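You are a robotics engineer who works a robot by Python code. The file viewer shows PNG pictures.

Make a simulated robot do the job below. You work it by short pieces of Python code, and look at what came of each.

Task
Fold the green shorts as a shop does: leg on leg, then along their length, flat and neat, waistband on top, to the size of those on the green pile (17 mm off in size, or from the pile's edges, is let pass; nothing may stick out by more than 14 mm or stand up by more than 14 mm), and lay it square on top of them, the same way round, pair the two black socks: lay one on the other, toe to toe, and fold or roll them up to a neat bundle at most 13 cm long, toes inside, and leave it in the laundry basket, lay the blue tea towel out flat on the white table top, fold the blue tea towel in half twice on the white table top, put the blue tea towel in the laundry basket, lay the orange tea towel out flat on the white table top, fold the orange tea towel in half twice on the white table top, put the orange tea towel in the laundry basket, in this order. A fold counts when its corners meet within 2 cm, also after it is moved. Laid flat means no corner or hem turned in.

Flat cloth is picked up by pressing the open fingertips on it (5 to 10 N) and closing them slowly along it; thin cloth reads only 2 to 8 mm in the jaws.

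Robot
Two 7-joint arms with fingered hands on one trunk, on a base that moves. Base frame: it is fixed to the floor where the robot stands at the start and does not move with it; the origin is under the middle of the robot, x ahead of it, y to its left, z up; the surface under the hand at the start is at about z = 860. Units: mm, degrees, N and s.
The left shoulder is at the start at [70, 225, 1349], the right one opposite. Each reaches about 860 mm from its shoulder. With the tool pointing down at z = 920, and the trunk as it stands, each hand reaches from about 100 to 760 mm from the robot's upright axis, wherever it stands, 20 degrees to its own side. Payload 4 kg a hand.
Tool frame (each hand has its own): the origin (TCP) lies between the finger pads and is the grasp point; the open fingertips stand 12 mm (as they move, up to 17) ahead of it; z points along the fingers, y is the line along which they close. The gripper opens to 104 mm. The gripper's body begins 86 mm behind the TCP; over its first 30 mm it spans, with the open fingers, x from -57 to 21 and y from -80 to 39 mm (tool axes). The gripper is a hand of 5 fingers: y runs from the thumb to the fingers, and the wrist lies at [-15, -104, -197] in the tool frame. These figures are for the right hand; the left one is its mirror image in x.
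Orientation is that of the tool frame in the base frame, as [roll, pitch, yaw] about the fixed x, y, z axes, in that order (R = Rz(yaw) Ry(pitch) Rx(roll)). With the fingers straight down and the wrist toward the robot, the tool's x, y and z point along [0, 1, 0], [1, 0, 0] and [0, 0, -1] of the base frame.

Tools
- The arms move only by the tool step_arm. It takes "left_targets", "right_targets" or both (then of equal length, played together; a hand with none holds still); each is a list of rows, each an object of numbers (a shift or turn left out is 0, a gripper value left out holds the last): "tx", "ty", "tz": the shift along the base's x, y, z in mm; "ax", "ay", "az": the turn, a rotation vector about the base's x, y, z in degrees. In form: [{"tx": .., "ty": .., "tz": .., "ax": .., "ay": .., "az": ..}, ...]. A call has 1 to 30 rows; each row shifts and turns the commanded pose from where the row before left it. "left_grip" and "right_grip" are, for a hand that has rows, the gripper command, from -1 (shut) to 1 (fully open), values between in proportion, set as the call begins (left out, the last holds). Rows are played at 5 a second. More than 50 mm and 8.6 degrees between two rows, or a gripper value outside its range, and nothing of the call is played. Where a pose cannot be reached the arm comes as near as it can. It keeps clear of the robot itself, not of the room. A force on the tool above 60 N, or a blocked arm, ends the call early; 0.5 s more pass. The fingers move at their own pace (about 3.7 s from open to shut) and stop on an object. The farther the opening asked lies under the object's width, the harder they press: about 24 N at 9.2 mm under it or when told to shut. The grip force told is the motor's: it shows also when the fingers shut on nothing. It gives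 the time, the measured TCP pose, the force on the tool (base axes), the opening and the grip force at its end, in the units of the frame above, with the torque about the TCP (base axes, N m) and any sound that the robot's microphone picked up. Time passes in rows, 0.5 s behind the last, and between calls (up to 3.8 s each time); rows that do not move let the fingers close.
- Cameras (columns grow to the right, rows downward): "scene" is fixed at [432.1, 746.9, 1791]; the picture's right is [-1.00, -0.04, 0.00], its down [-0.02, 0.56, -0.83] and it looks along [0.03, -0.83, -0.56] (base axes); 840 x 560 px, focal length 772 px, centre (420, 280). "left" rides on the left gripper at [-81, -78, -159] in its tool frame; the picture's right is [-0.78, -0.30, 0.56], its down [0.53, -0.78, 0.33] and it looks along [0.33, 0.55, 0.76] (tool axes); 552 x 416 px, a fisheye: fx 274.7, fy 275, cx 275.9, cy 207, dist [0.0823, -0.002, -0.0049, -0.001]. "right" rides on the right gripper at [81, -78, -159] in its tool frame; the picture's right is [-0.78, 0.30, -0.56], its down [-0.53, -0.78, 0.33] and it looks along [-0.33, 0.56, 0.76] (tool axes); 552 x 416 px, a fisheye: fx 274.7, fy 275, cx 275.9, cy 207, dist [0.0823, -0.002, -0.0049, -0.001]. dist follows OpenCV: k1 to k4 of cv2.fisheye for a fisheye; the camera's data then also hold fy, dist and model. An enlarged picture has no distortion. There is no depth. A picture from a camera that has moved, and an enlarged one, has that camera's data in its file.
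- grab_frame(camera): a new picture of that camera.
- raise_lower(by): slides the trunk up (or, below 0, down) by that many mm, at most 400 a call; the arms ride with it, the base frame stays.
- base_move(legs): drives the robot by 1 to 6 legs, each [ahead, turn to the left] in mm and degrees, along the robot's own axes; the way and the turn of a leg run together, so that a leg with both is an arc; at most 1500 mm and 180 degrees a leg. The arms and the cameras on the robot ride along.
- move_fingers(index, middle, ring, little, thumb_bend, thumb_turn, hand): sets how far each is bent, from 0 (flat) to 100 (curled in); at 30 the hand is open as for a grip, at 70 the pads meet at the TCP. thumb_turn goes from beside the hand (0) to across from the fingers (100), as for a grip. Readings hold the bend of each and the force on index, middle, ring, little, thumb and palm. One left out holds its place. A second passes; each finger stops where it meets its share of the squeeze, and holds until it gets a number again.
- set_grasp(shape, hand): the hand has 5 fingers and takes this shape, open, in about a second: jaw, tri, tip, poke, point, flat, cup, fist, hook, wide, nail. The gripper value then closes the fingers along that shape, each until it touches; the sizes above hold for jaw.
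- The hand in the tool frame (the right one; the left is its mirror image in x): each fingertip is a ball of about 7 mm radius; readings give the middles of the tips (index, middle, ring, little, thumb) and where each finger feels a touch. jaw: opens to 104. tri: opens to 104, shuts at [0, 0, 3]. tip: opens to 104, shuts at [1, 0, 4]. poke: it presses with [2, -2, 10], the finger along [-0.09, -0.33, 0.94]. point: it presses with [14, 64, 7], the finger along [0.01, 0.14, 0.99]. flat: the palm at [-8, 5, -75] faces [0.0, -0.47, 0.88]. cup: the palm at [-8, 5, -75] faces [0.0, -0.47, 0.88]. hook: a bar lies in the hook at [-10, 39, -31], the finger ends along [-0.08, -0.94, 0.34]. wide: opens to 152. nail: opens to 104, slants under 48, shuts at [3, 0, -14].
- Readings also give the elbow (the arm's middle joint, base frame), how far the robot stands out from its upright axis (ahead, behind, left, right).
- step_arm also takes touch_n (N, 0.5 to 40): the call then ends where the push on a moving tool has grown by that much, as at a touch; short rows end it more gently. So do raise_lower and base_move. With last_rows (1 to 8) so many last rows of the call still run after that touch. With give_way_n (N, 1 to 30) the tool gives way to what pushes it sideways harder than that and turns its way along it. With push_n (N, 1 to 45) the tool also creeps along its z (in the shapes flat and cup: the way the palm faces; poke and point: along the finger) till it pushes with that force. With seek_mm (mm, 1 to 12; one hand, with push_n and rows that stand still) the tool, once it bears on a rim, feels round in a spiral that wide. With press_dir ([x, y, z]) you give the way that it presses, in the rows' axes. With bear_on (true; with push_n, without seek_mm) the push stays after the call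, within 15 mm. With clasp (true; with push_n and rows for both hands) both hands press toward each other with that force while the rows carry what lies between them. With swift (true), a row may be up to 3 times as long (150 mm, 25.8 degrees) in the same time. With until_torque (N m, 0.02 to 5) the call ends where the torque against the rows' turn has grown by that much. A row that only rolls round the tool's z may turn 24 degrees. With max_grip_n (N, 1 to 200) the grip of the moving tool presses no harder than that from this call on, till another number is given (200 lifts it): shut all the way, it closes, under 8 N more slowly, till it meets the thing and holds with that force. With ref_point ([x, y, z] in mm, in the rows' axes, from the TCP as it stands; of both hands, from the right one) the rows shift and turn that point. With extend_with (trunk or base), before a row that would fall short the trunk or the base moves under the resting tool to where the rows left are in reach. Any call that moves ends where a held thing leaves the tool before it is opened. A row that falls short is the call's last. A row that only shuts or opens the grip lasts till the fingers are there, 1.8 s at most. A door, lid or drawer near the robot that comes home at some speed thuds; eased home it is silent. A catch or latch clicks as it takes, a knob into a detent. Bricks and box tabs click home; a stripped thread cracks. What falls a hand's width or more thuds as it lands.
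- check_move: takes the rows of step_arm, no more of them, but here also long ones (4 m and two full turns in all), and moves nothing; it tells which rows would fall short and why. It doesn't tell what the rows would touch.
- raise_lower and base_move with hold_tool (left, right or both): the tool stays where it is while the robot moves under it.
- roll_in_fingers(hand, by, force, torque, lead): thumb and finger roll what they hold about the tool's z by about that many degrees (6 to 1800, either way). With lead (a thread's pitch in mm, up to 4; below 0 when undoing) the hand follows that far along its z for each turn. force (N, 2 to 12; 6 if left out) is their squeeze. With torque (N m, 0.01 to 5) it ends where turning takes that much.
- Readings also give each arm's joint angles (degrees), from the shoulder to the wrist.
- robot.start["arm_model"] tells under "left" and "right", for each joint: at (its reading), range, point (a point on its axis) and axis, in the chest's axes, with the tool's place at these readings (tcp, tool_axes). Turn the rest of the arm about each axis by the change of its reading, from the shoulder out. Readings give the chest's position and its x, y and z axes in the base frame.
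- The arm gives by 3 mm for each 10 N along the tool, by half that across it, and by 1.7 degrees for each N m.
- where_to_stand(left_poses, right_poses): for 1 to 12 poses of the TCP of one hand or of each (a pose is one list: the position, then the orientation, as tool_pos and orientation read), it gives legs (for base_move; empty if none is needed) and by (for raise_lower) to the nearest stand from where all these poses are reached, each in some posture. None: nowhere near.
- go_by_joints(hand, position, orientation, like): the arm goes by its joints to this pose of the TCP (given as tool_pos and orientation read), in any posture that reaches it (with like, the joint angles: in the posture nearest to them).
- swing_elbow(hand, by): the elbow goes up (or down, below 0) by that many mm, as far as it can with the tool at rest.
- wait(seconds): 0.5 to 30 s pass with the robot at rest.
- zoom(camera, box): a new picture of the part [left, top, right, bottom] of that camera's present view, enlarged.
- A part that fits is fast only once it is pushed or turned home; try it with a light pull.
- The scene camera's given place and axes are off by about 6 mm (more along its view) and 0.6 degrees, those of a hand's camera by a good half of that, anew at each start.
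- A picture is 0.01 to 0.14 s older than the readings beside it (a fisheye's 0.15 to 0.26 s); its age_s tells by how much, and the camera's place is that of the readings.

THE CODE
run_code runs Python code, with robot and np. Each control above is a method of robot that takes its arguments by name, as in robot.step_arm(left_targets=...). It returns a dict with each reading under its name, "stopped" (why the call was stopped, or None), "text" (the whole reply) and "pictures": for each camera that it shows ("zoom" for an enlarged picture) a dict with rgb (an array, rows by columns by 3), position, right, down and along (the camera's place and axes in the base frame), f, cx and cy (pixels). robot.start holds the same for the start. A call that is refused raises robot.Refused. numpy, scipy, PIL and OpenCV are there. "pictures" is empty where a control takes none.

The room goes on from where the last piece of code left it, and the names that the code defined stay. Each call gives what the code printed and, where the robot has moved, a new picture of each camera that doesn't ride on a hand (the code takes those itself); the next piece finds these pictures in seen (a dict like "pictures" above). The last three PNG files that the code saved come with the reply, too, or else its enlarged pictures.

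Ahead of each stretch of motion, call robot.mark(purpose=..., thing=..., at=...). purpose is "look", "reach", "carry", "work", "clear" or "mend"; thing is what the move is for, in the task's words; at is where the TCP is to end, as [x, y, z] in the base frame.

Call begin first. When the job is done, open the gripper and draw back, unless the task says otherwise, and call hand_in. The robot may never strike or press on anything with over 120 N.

Request:
begin()

```text
The code runs in /workdir/runs/start0.
time: 0.0
left_tool_pos: [439.1, -45.0, 1291.8]
left_orientation: [-180.0, 0.1, 90.0]
left_ft_force: [0.0, 0.0, 0.0]
left_wrist_torque: [0.0, 0.0, 0.0]
left_opening: 103.7
left_grasp_force: 0.0
left_shape: jaw
left_bend: [30.0, 30.0, 30.0, 30.0, 30.0, 97.0]
left_finger forces: [0.0, 0.1, 0.0, 0.0, 0.0, 0.1]
left_fingertips: [[-5.9, 57.9, 3.5], [10.8, 58.8, 3.5], [27.4, 59.8, -0.4], [43.4, 57.1, -19.1], [-0.4, -58.4, 2.3]]
left_joint angles: [112.8, 12.8, -85.1, 111.6, 77.7, -96.5, 97.6]
left_elbow: [370.0, 279.0, 1477.0]
right_tool_pos: [336.5, -510.0, 1356.4]
right_orientation: [-179.9, 0.0, 90.0]
right_ft_force: [0.0, 0.0, 0.0]
right_wrist_torque: [0.0, 0.0, 0.0]
right_opening: 103.7
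right_grasp_force: 0.0
right_shape: jaw
right_bend: [30.0, 30.0, 30.0, 30.0, 30.0, 97.0]
right_finger forces: [0.0, 0.1, 0.1, 0.0, 0.0, 0.0]
right_fingertips: [[6.3, 57.7, 3.0], [-10.8, 57.9, 3.7], [-27.6, 58.6, -0.4], [-43.0, 56.8, -18.8], [-0.1, -60.1, 1.9]]
right_joint angles: [67.8, 115.4, -37.6, 110.6, 109.1, -78.9, 4.3]
right_elbow: [-45.0, -528.0, 1413.0]
trunk travel left (down, up): [-844.0, 96.0]
robot x, y, heading: [1.9, 2.0, 0.0]
stands out: [520.0, 270.0, 340.0, 600.0]
chest position: [0.2, -0.3, 1348.7]
chest axes: [[1.0, 0.0, -0.0001], [0.0, 1.0, 0.0002], [0.0001, -0.0002, 1.0]]
at 0 s; pictures: scene
```

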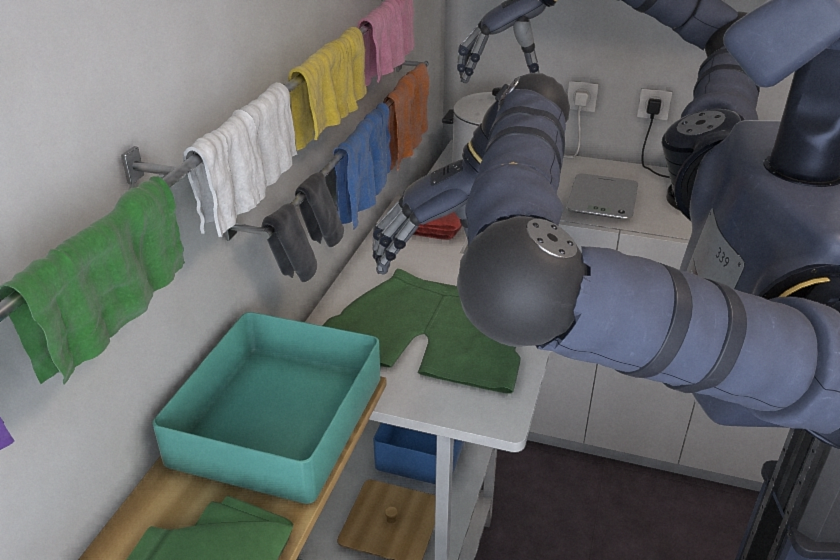

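```python
import json
from PIL import Image
print({k:(v if k not in('pictures',) else list(v.keys())) for k,v in robot.start.items() if k!='text'})
def save(p,name):
    Image.fromarray(p['rgb']).save(name)
P={}
for c in ['left','right','scene']:
    r=robot.grab_frame(camera=c)
    p=r['pictures'][c]; P[c]=p
    print(c,{k:v for k,v in p.items() if k!='rgb'})
    im=Image.fromarray(p['rgb']); im=im.resize((im.width*2,im.height*2),Image.LANCZOS); im.save(c+'.png')
```

```text
{'stopped': None, 'time': 0.0, 'left_tool_pos': [439.1, -45.0, 1291.8], 'left_orientation': [-180.0, 0.1, 90.0], 'left_ft_force': [0.0, 0.0, 0.0], 'left_wrist_torque': [0.0, 0.0, 0.0], 'left_opening': 103.7, 'left_grasp_force': 0.0, 'left_shape': 'jaw', 'left_bend': [30.0, 30.0, 30.0, 30.0, 30.0, 97.0], 'left_finger forces': [0.0, 0.1, 0.0, 0.0, 0.0, 0.1], 'left_fingertips': [[-5.9, 57.9, 3.5], [10.8, 58.8, 3.5], [27.4, 59.8, -0.4], [43.4, 57.1, -19.1], [-0.4, -58.4, 2.3]], 'left_joint angles': [112.8, 12.8, -85.1, 111.6, 77.7, -96.5, 97.6], 'left_elbow': [370.0, 279.0, 1477.0], 'right_tool_pos': [336.5, -510.0, 1356.4], 'right_orientation': [-179.9, 0.0, 90.0], 'right_ft_force': [0.0, 0.0, 0.0], 'right_wrist_torque': [0.0, 0.0, 0.0], 'right_opening': 103.7, 'right_grasp_force': 0.0, 'right_shape': 'jaw', 'right_bend': [30.0, 30.0, 30.0, 30.0, 30.0, 97.0], 'right_finger forces': [0.0, 0.1, 0.1, 0.0, 0.0, 0.0], 'right_fingertips': [[6.3, 57.7, 3.0], [-10.8, 57.9, 3.7], [-27.6, 58.6, -0.4], [-43.0, 56.8, -18.8], [-0.1, -60.1, 1.9]], 'right_joint angles': [67.8, 115.4, -37.6, 110.6, 109.1, -78.9, 4.3], 'right_elbow': [-45.0, -528.0, 1413.0], 'trunk travel left (down, up)': [-844.0, 96.0], 'robot x, y, heading': [1.9, 2.0, 0.0], 'stands out': [520.0, 270.0, 340.0, 600.0], 'chest position': [0.2, -0.3,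 1348.7], 'chest axes': [[1.0, 0.0, -0.0001], [0.0, 1.0, 0.0002], [0.0001, -0.0002, 1.0]], 'pictures': ['scene', 'right', 'left'], 'arm_model': {'left': {'at': [112.82, 12.85, -85.13, 111.63, 77.73, -96.49, 97.58], 'range': [[-66.0, 170.0], [-23.0, 147.0], [-147.0, 147.0], [2.0, 144.0], [-164.0, 164.0], [-115.0, 115.0], [-172.0, 172.0]], 'point': [[69.8, 155.3, 0.0], [69.8, 225.3, 0.0], [158.8, 247.3, 37.5], [369.8, 279.3, 128.1], [370.7, 178.5, 137.7], [334.4, -29.1, 140.6], [367.5, -29.2, 96.6]], 'axis': [[0.0, -1.0, 0.0002], [-0.388, 0.0002, 0.9216], [-0.8986, -0.2224, -0.3783], [0.404, -0.083, -0.911], [0.172, 0.985, -0.0134], [-0.7921, 0.1302, -0.5964], [-0.6014, 0.0011, 0.7989]], 'slides': [False, False, False, False, False, False, False], 'tcp': [438.8, -44.4, -56.7], 'tool_axes': [[-0.0008, 1.0, -0.002], [1.0, 0.0008, -0.0005], [-0.0005, -0.002, -1.0]]}, 'right': {'at': [67.76, 115.36, -37.63, 110.57, 109.06, -78.86, 4.28], 'range': [[-66.0, 170.0], [-23.0, 147.0], [-147.0, 147.0], [2.0, 144.0], [-164.0, 164.0], [-115.0, 115.0], [-172.0, 172.0]], 'point': [[69.8, -154.7, 0.1], [69.8, -224.7, 0.1], [30.6, -314.2, 16.2], [-44.8, -528.1, 64.1], [42.5, -539.7, 113.9], [231.8, -524.3, 205.4], [264.9, -524.3, 161.4]], 'axis': [[0.0, -1.0, 0.0002], [-0.3783, -0.0002, -0.9257], [-0.3965, -0.9036, 0.1622], [-0.4314, 0.3394, 0.8359], [0.898, 0.0727, 0.434], [0.0592, -0.9972, 0.0448], [0.6013, -0.0002, -0.799]], 'slides': [False, False, False, False, False, False, False], 'tcp': [336.2, -509.4, 8.1], 'tool_axes': [[0.0004, 1.0, 0.0001], [1.0, -0.0004, -0.0007], [-0.0007, 0.0001, -1.0]]}}}
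left {'position': array([ 362. , -126.4, 1449.6]), 'right': array([-0.2948, -0.7778, -0.555 ]), 'down': array([-0.7777,  0.5328, -0.3337]), 'along': array([ 0.5552,  0.3334, -0.762 ]), 'f': 274.7, 'cx': 275.9, 'cy': 207.0, 'fy': 275.0, 'dist': array([ 0.0823, -0.002 , -0.0049, -0.001 ]), 'model': 'fisheye', 'age_s': 0.182}
right {'position': array([ 257.8, -428.9, 1515. ]), 'right': array([ 0.2966, -0.7759,  0.5567]), 'down': array([-0.7768, -0.5352, -0.3321]), 'along': array([ 0.5556, -0.3339, -0.7614]), 'f': 274.7, 'cx': 275.9, 'cy': 207.0, 'fy': 275.0, 'dist': array([ 0.0823, -0.002 , -0.0049, -0.001 ]), 'model': 'fisheye', 'age_s': 0.203}
scene {'position': array([ 432.1,  746.9, 1791. ]), 'right': array([-0.9991, -0.0418,  0.    ]), 'down': array([-0.0233,  0.5557, -0.831 ]), 'along': array([ 0.0348, -0.8303, -0.5562]), 'f': 772.5, 'cx': 420.0, 'cy': 280.0, 'age_s': 0.107}
at 0 s; pictures: left.png, right.png, scene.png
```

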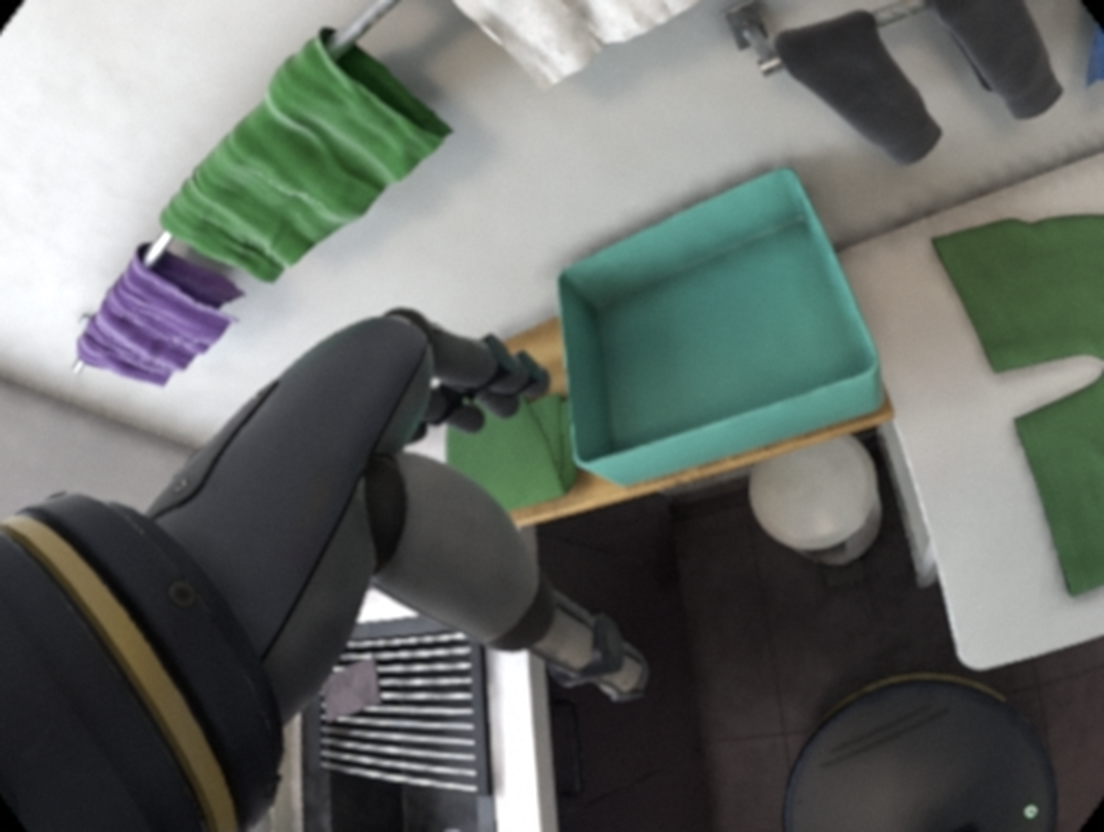

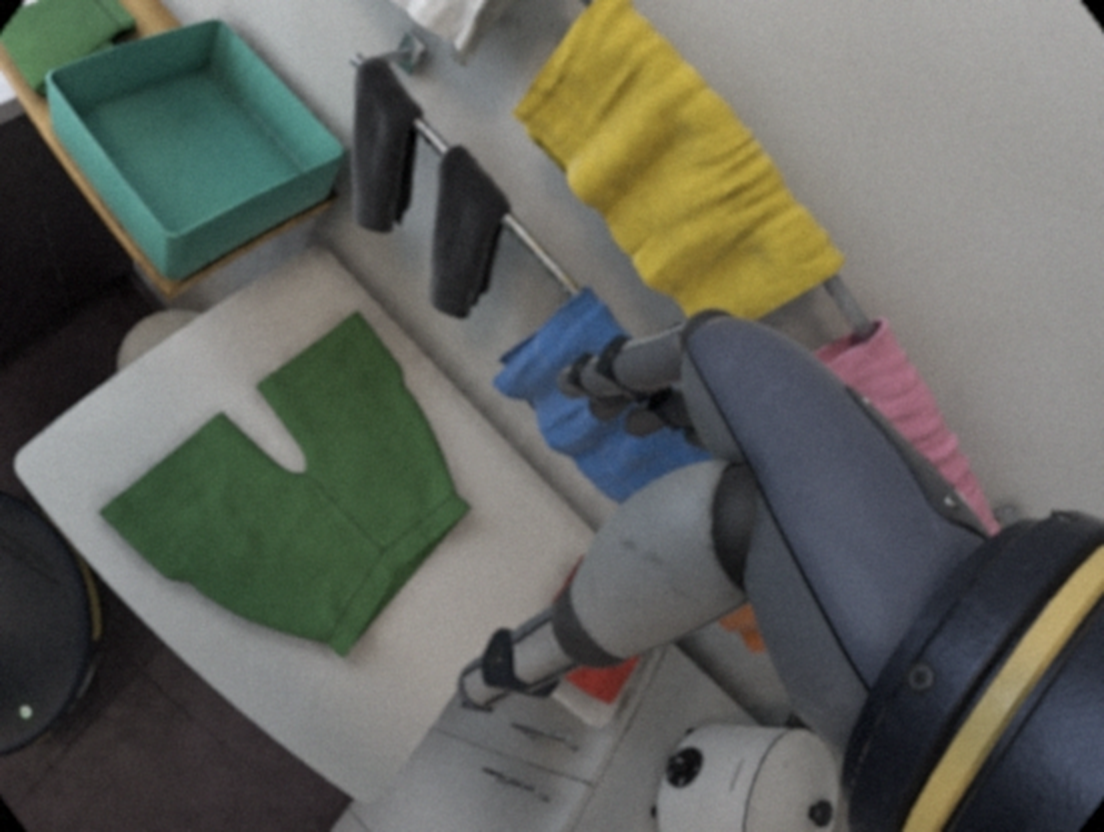

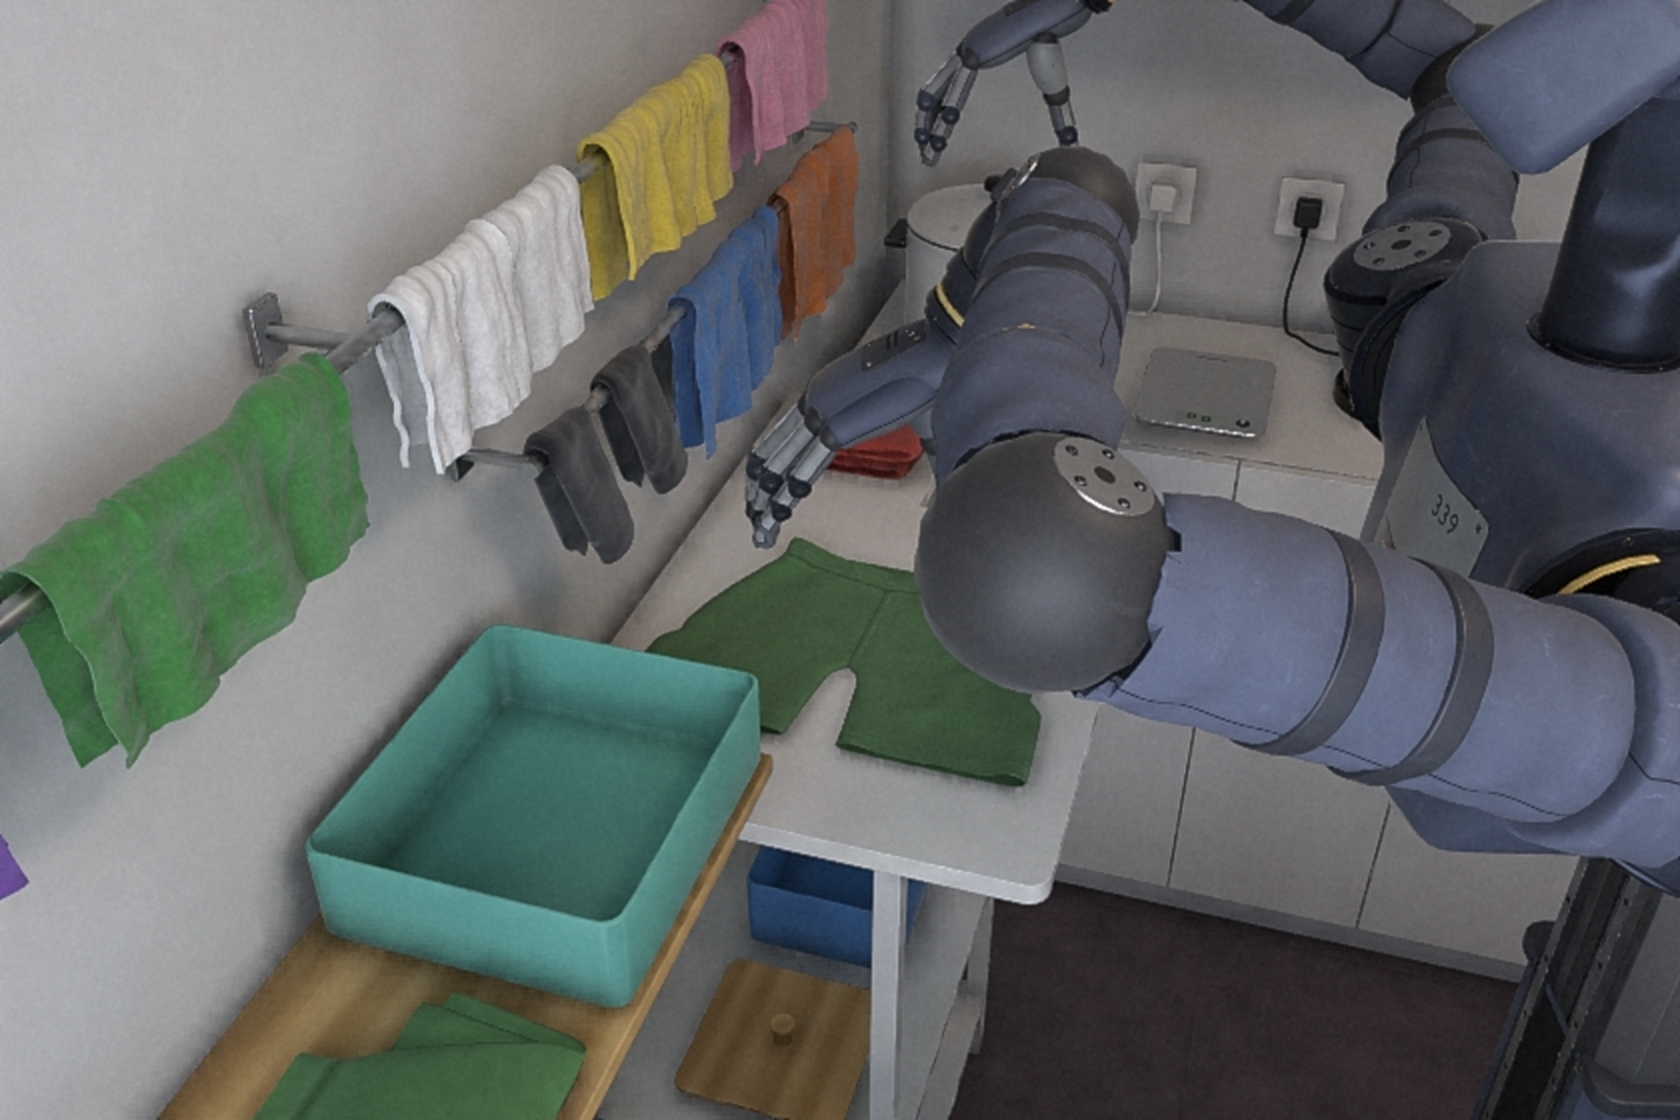

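```python
import cv2
from scipy.spatial.transform import Rotation as Rot
def ray(p,u,v):
    if p.get('model')=='fisheye':
        K=np.array([[p['f'],0,p['cx']],[0,p['fy'],p['cy']],[0,0,1.]])
        xd=(u-p['cx'])/p['f']; yd=(v-p['cy'])/p['fy']; rd=np.hypot(xd,yd); k=p['dist']; th=rd
        for _ in range(30):
            f=th*(1+k[0]*th**2+k[1]*th**4+k[2]*th**6+k[3]*th**8)-rd
            df=1+3*k[0]*th**2+5*k[1]*th**4+7*k[2]*th**6+9*k[3]*th**8
            th-=f/df
        s=np.sin(th)/max(rd,1e-9)
        d=np.array(p['right'])*xd*s+np.array(p['down'])*yd*s+np.array(p['along'])*np.cos(th)
    else:
        d=np.array(p['right'])*(u-p['cx'])/p['f']+np.array(p['down'])*(v-p['cy'])/p['f']+np.array(p['along'])
    return np.array(p['position'],float),d/np.linalg.norm(d)
def onz(p,u,v,z):
    o,d=ray(p,u,v); return o+d*(z-o[2])/d[2]
def proj(p,X):
    X=np.asarray(X,float); q=X-np.array(p['position'])
    x=q@np.array(p['right']); y=q@np.array(p['down']); z=q@np.array(p['along'])
    if p.get('model')=='fisheye':
        r=np.hypot(x,y); th=np.arctan2(r,z); k=p['dist']
        rd=th*(1+k[0]*th**2+k[1]*th**4+k[2]*th**6+k[3]*th**8); s=rd/np.maximum(r,1e-9)
        return np.stack([p['cx']+p['f']*x*s,p['cy']+p['fy']*y*s],-1)
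    return np.stack([p['cx']+p['f']*x/z,p['cy']+p['f']*y/z],-1)
def tri(*obs):
    A=np.zeros((3,3));b=np.zeros(3);rs=[]
    for p,u,v in obs:
        o,d=ray(p,u,v); M=np.eye(3)-np.outer(d,d); A+=M;b+=M@o; rs.append((o,M))
    X=np.linalg.solve(A,b)
    return X.round(1),[round(float(np.linalg.norm(M@(X-o))),1) for o,M in rs]
def ortho(p,z,x0,x1,y0,y1,s=1.5,grid=50,name=None):
    # top view: picture up=+x, left=+y
    H=int((x1-x0)*s);W=int((y1-y0)*s)
    xs=x1-(np.arange(H)+.5)/s; ys=y1-(np.arange(W)+.5)/s
    X,Y=np.meshgrid(xs,ys,indexing='ij'); Q=np.stack([X,Y,np.full_like(X,z)],-1)
    uv=proj(p,Q).astype(np.float32)
    im=cv2.remap(p['rgb'],uv[...,0],uv[...,1],cv2.INTER_CUBIC)
    im=np.ascontiguousarray(im)
    if grid:
        ov=im.copy()
        for x in range(int(np.ceil(x0/grid))*grid,int(x1)+1,grid):
            r=int((x1-x)*s); cv2.line(ov,(0,r),(W,r),(255,255,0),1)
        for y in range(int(np.ceil(y0/grid))*grid,int(y1)+1,grid):
            c=int((y1-y)*s); cv2.line(ov,(c,0),(c,H),(255,255,0),1)
        im=cv2.addWeighted(ov,.3,im,.7,0)
        for x in range(int(np.ceil(x0/grid))*grid,int(x1)+1,grid):
            cv2.putText(im,str(x),(2,int((x1-x)*s)-2),0,.4,(255,60,60),1)
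        for y in range(int(np.ceil(y0/grid))*grid,int(y1)+1,grid):
            cv2.putText(im,str(y),(int((y1-y)*s)+2,12),0,.4,(255,60,60),1)
    if name: Image.fromarray(im).save(name)
    return im
S,L,R=P['scene'],P['left'],P['right']
def t2(*obs): return tri(*[(p,u/2,v/2) for p,u,v in obs])
print('hem near outer',t2((S,1026,784),(L,1072,596),(R,100,512)))
print('hem near inner',t2((S,838,745),(L,1015,420),(R,222,412)))
print('hem far inner',t2((S,782,733),(L,997,371),(R,257,386)))
print('crotch',t2((S,848,668),(R,300,472)))
print('waist far',t2((S,797,538),(R,470,509)))
print('table near-left corner',t2((S,1045,885),(L,968,668),(R,14,460)))
print('basket rim',t2((S,497,626),(L,788,168),(R,345,152)), t2((S,756,676),(L,878,362),(R,168,236)),t2((S,615,920),(L,580,465),(R,48,76)),t2((S,308,845),(L,560,272),(R,218,19)))
print('shelf corner',t2((S,770,757),(L,891,410),(R,170,293)))
ortho(R,860,100,900,-900,100,1.0,name='o1.png')
z=robot.zoom(camera='scene',box=[60,400,360,560]); save(z['pictures']['zoom'],'z1.png')
z=robot.zoom(camera='left',box=[190,150,330,280]); save(z['pictures']['zoom'],'z2.png')
```

```text
hem near outer (array([ 302.9, -277.8,  872.7]), [8.6, 3.7, 5.3])
hem near inner (array([ 470.5, -326.8,  867.2]), [8.6, 4.5, 4.8])
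hem far inner (array([ 522.5, -343.3,  865.5]), [8.9, 5.1, 5.4])
crotch (array([ 465.2, -441.1,  865. ]), [9.6, 9.6])
waist far (array([ 530.5, -650.9,  877.5]), [7.8, 7.8])
table near-left corner (array([ 294.9, -164.3,  865. ]), [7.1, 3.3, 4.1])
basket rim (array([ 755. , -271.8, 1032.3]), [4.6, 4.1, 2.4]) (array([ 530.6, -209.4, 1037.4]), [7.8, 4.4, 8.0]) (array([ 601.8,   49.1, 1034.5]), [6.7, 3.4, 4.5]) (array([ 825.8,  -11.3, 1034.2]), [5.1, 4.9, 5.0])
shelf corner (array([ 523. , -214.9,  947.5]), [7.4, 2.5, 5.5])
at 0 s; pictures: o1.png, z1.png, z2.png
```

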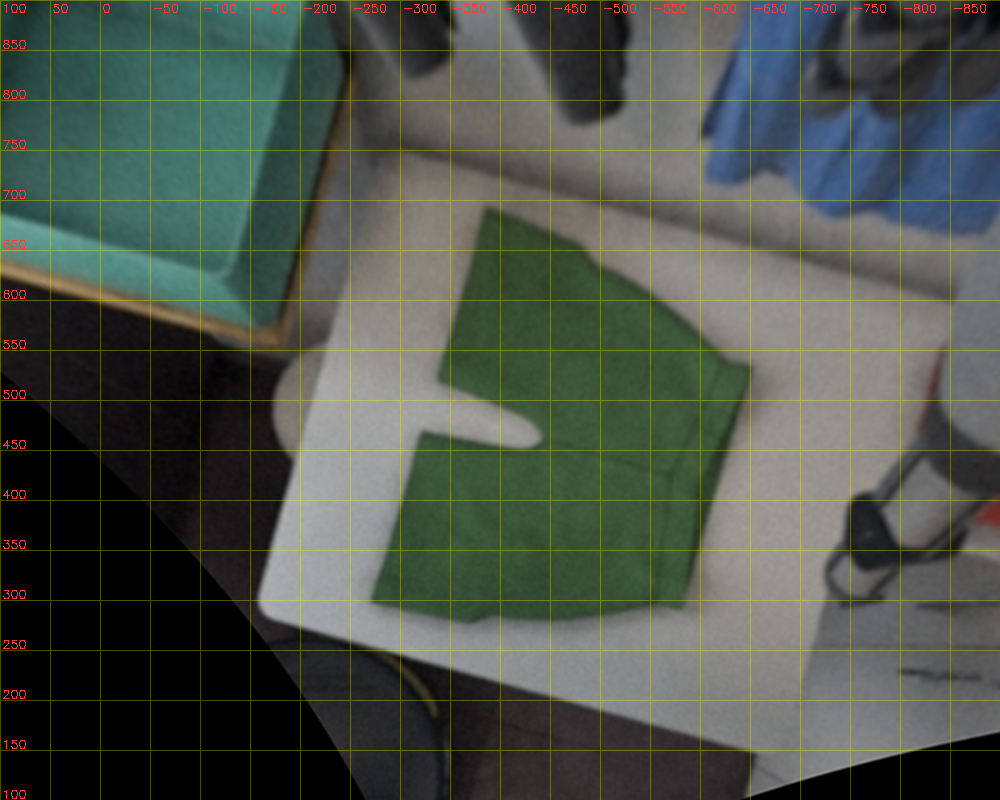

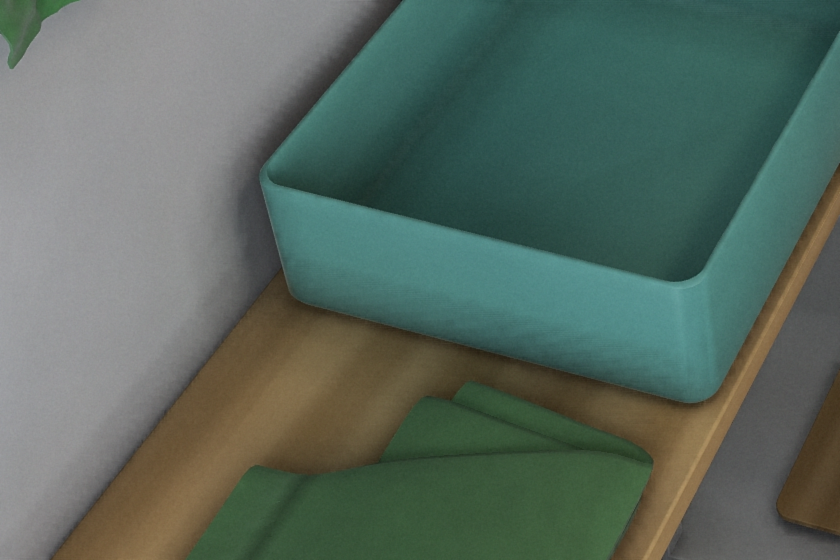

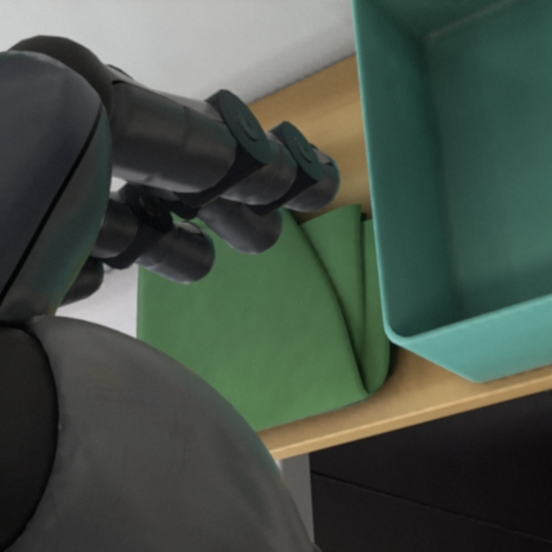

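```python
z=robot.zoom(camera='right',box=[0,0,90,68]); ZR=z['pictures']['zoom']; save(ZR,'z1.png'); print({k:v for k,v in ZR.items() if k!='rgb'},ZR['rgb'].shape)
z=robot.zoom(camera='scene',box=[110,470,310,560]); ZS=z['pictures']['zoom']; save(ZS,'z2.png');print({k:v for k,v in ZS.items() if k!='rgb'},ZS['rgb'].shape)
z=robot.zoom(camera='left',box=[205,175,305,275]); ZL=z['pictures']['zoom']; save(ZL,'z3.png');print({k:v for k,v in ZL.items() if k!='rgb'},ZL['rgb'].shape)
```

```text
{'position': array([ 257.8, -428.9, 1515. ]), 'right': array([ 0.2966, -0.7759,  0.5567]), 'down': array([-0.7768, -0.5352, -0.3321]), 'along': array([ 0.5556, -0.3339, -0.7614]), 'f': 362.2, 'cx': 776.6, 'cy': 776.6, 'age_s': 0.203} (552, 552, 3)
{'position': array([ 432.1,  746.9, 1791. ]), 'right': array([-0.9991, -0.0418,  0.    ]), 'down': array([-0.0233,  0.5557, -0.831 ]), 'along': array([ 0.0348, -0.8303, -0.5562]), 'f': 3244.4, 'cx': 1302.0, 'cy': -616.0, 'age_s': 0.107} (560, 840, 3)
{'position': array([ 362. , -126.4, 1449.6]), 'right': array([-0.2948, -0.7778, -0.555 ]), 'down': array([-0.7777,  0.5328, -0.3337]), 'along': array([ 0.5552,  0.3334, -0.762 ]), 'f': 1474.4, 'cx': 393.0, 'cy': 175.0, 'age_s': 0.182} (552, 552, 3)
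at 0 s; pictures: z1.png, z2.png, z3.png
```

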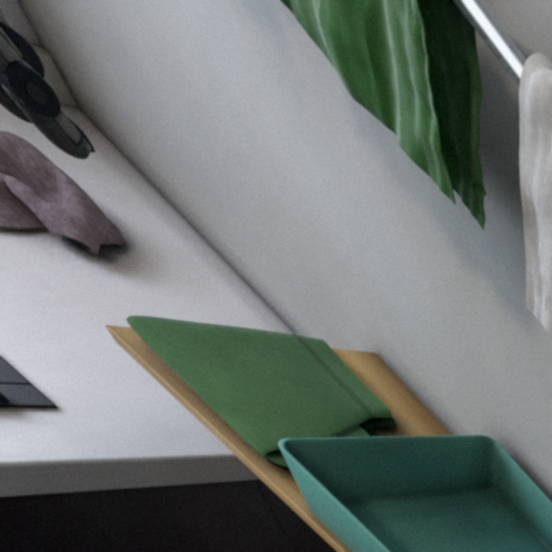

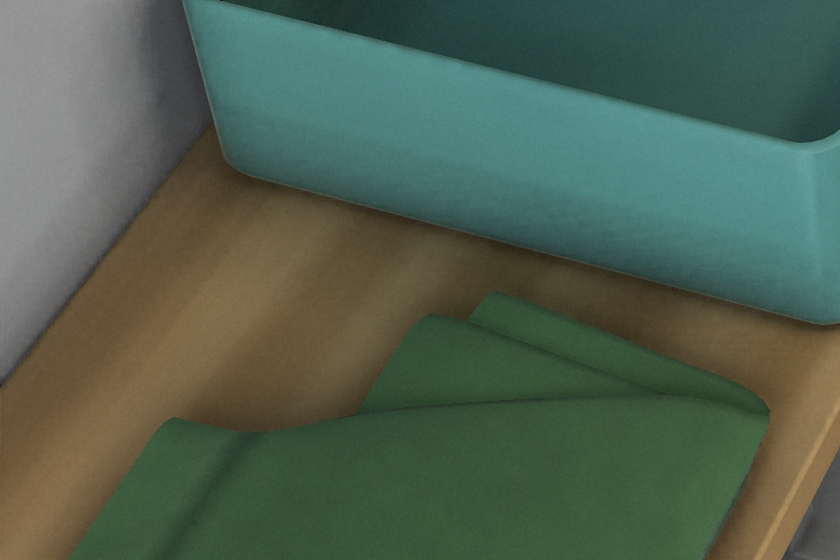

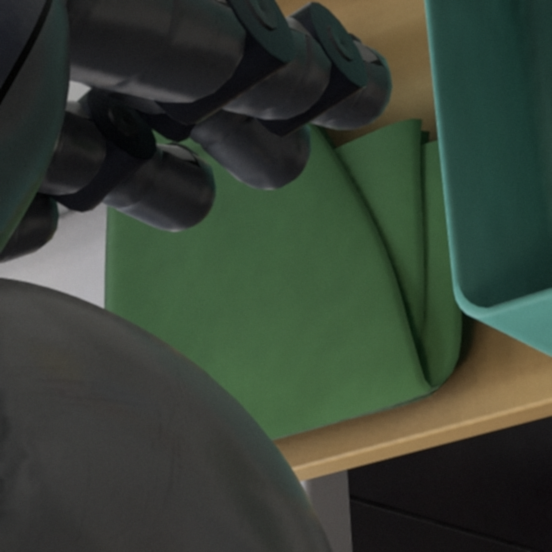

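```python
TH=np.radians(-15.5)
RM=np.array([[np.cos(TH),-np.sin(TH),0],[np.sin(TH),np.cos(TH),0],[0,0,1]])
def B(q): return np.asarray(q,float)@RM.T   # room->base
def U(X): return np.asarray(X,float)@RM     # base->room
def orth(p,z,u0,u1,v0,v1,s=1.5,grid=50,name=None,gain=1.0):
    H=int((u1-u0)*s);W=int((v1-v0)*s)
    xs=u1-(np.arange(H)+.5)/s; ys=v1-(np.arange(W)+.5)/s
    X,Y=np.meshgrid(xs,ys,indexing='ij'); Q=B(np.stack([X,Y,np.full_like(X,z)],-1))
    uv=proj(p,Q).astype(np.float32)
    im=cv2.remap(p['rgb'],uv[...,0],uv[...,1],cv2.INTER_CUBIC)
    im=np.ascontiguousarray(np.clip(im.astype(float)*gain,0,255).astype(np.uint8))
    if grid:
        ov=im.copy()
        for x in range(int(np.ceil(u0/grid))*grid,int(u1)+1,grid):
            r=int((u1-x)*s); cv2.line(ov,(0,r),(W,r),(255,255,0),1)
        for y in range(int(np.ceil(v0/grid))*grid,int(v1)+1,grid):
            c=int((v1-y)*s); cv2.line(ov,(c,0),(c,H),(255,255,0),1)
        im=cv2.addWeighted(ov,.25,im,.75,0)
        for x in range(int(np.ceil(u0/grid))*grid,int(u1)+1,grid):
            cv2.putText(im,str(x),(2,int((u1-x)*s)-2),0,.4,(255,60,60),1)
        for y in range(int(np.ceil(v0/grid))*grid,int(v1)+1,grid):
            cv2.putText(im,str(y),(int((v1-y)*s)+2,12),0,.4,(255,60,60),1)
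    if name: Image.fromarray(im).save(name)
    return im
def tu(*obs):
    X,e=tri(*obs); return U(X).round(1),e
print('pile fold corner right',tu((ZS,770,410),(ZL,432,390),(ZR,268,453)))
print('pile hem corner',tu((ZS,430,314),(ZL,420,119),(ZR,362,428)))
print('pile waist corner',tu((ZS,173,418),(ZR,392,418)))
a=orth(ZR,965,520,850,200,520,2,gain=1.3);b=orth(ZL,965,520,850,200,520,2,gain=1.3);c=orth(S,965,520,850,200,520,2,gain=1.3)
Image.fromarray(np.hstack([a,b,c])).save('o1.png')
z=robot.zoom(camera='right',box=[30,130,260,350]); ZT=z['pictures']['zoom']
orth(ZT,863,280,850,-680,-40,2,name='o2.png',gain=1.3)
```

```text
pile fold corner right (array([568.2, 263.5, 974.3]), [4.7, 5.8, 3.0])
pile hem corner (array([679.5, 266.1, 985.8]), [7.7, 17.9, 15.3])
pile waist corner (array([741. , 323.4, 972.2]), [5.4, 5.4])
at 0 s; pictures: o1.png, o2.png
```

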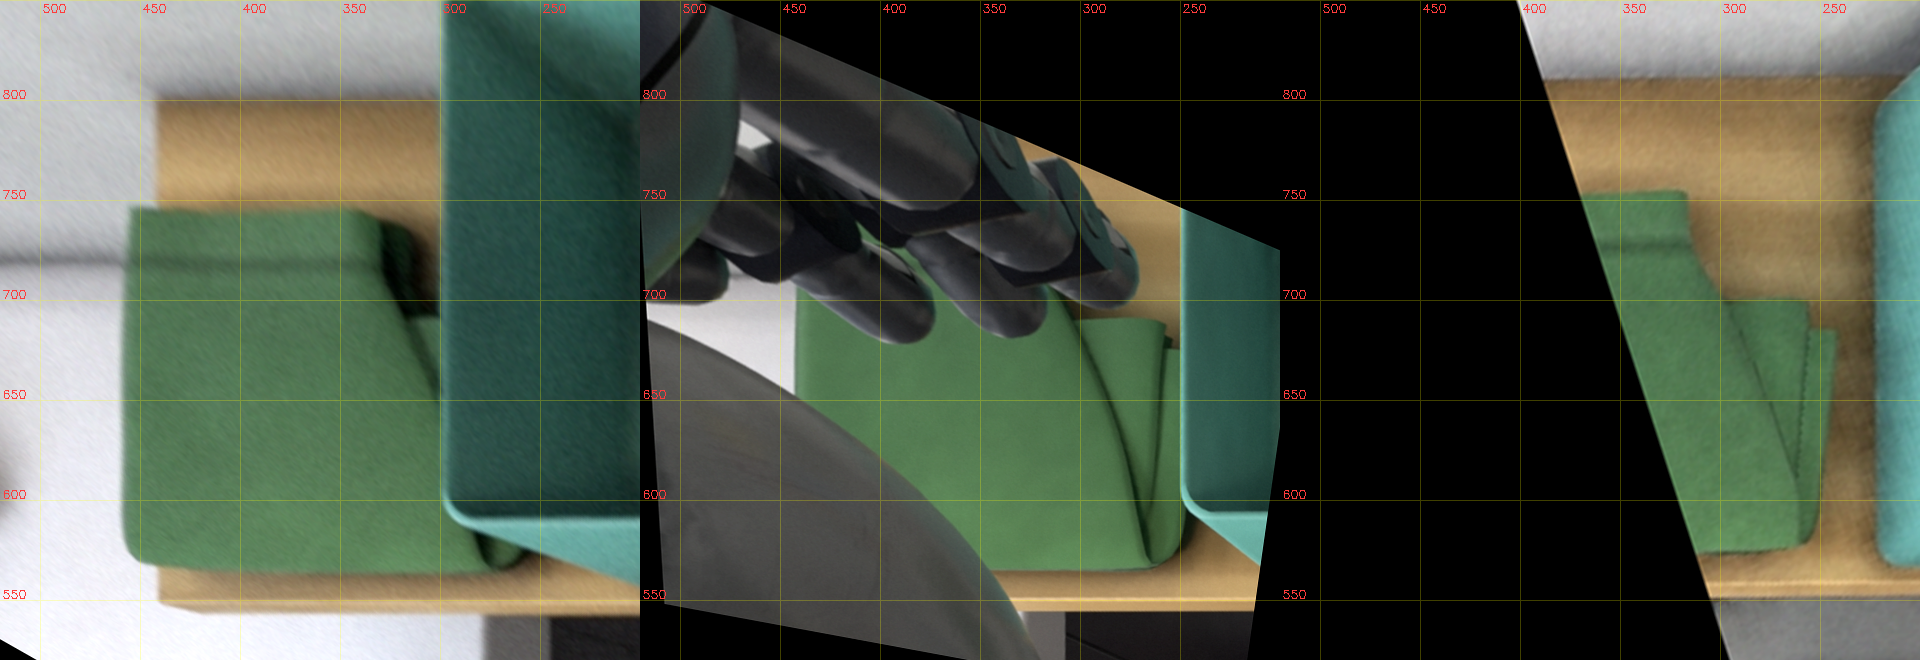

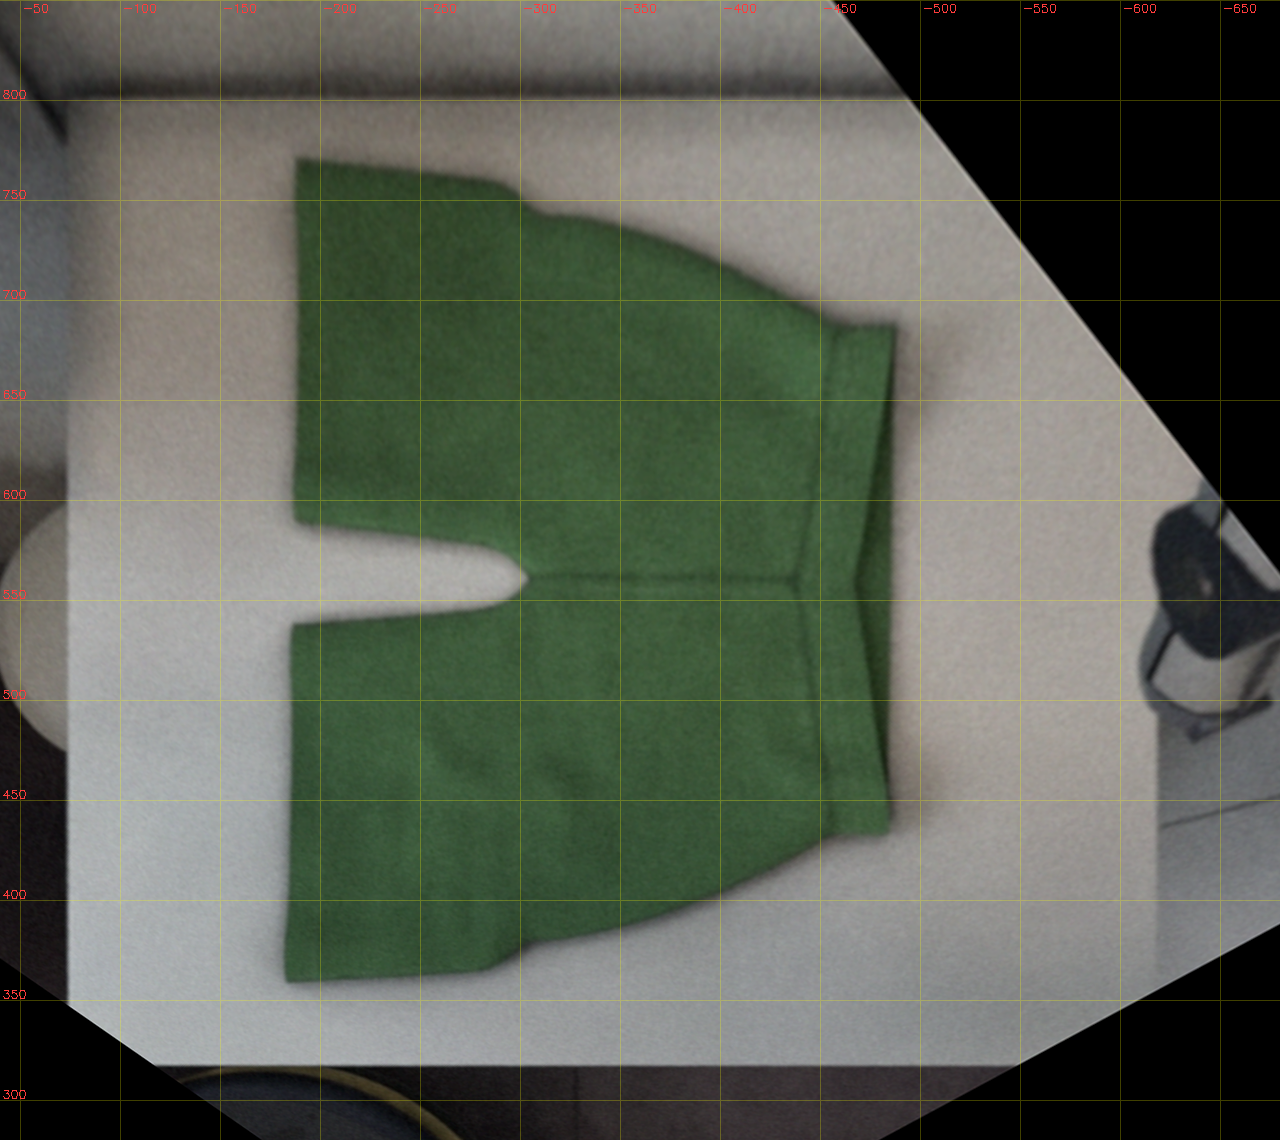

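```python
z=robot.zoom(camera='scene',box=[210,50,450,290]); Z1=z['pictures']['zoom']; save(Z1,'z1.png')
z=robot.zoom(camera='right',box=[160,10,370,260]); Z2=z['pictures']['zoom']; save(Z2,'z2.png')
z=robot.zoom(camera='left',box=[350,0,552,110]); Z3=z['pictures']['zoom']; save(Z3,'z3.png')
def t2u(*obs): return tu(*[(p,u/2,v/2) for p,u,v in obs])
print('rail end',t2u((S,528,458),(L,762,68),(R,355,62)))
print('sock1 bottom',t2u((S,615,562),(L,910,162),(R,378,232)))
print('sock2 bottom',t2u((S,665,493),(L,1030,117),(R,452,316)))
print('blue corner',t2u((S,710,457),(R,495,383)))
print('blue rail',t2u((S,678,308),(R,578,292)))
print('yellow corner',t2u((S,631,280),(R,515,112)))
print('white corner',t2u((S,440,474),(L,550,86),(R,462,55)))
print('cabinet floor',U(onz(S,1050/2,880/2,0)),U(onz(S,1525/2,980/2,0)))
print('cabinet top edge',U(onz(S,1130/2,447/2,900)),U(onz(S,1380/2,482/2,900)))
print('red',U(onz(S,835/2,470/2,862)),U(onz(S,905/2,478/2,862)))
print('base',[U(onz(L,u/2,v/2,250)).round() for u,v in [(930,675),(790,800),(1055,800)]])
```

```text
rail end (array([ 749.6,  -64.9, 1191.8]), [11.5, 5.3, 7.0])
sock1 bottom (array([ 746.7, -169.3, 1036.5]), [3.2, 5.6, 2.6])
sock2 bottom (array([ 750.7, -295.9, 1031.6]), [5.8, 5.1, 0.9])
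blue corner (array([ 741.1, -383.4, 1025.3]), [5.0, 5.0])
blue rail (array([ 758.6, -366.4, 1188.7]), [5.0, 5.0])
yellow corner (array([ 736.3, -224.8, 1280.2]), [2.3, 2.3])
white corner (array([ 826.3,   -9.5, 1209.3]), [22.9, 99.9, 95.7])
cabinet floor [ 439.75333075 -942.58803024    0.        ] [-270.87807119 -958.21499397    0.        ]
cabinet top edge [ 377.40550696 -760.37272024  900.        ] [  98.02584484 -767.33741407  900.        ]
red [ 707.92994542 -666.14003476  862.        ] [ 623.98296951 -673.80928606  862.        ]
base [array([268., -67., 250.]), array([ 65., 238., 250.]), array([ -19., -264.,  250.])]
at 0 s; pictures: z1.png, z2.png, z3.png
```

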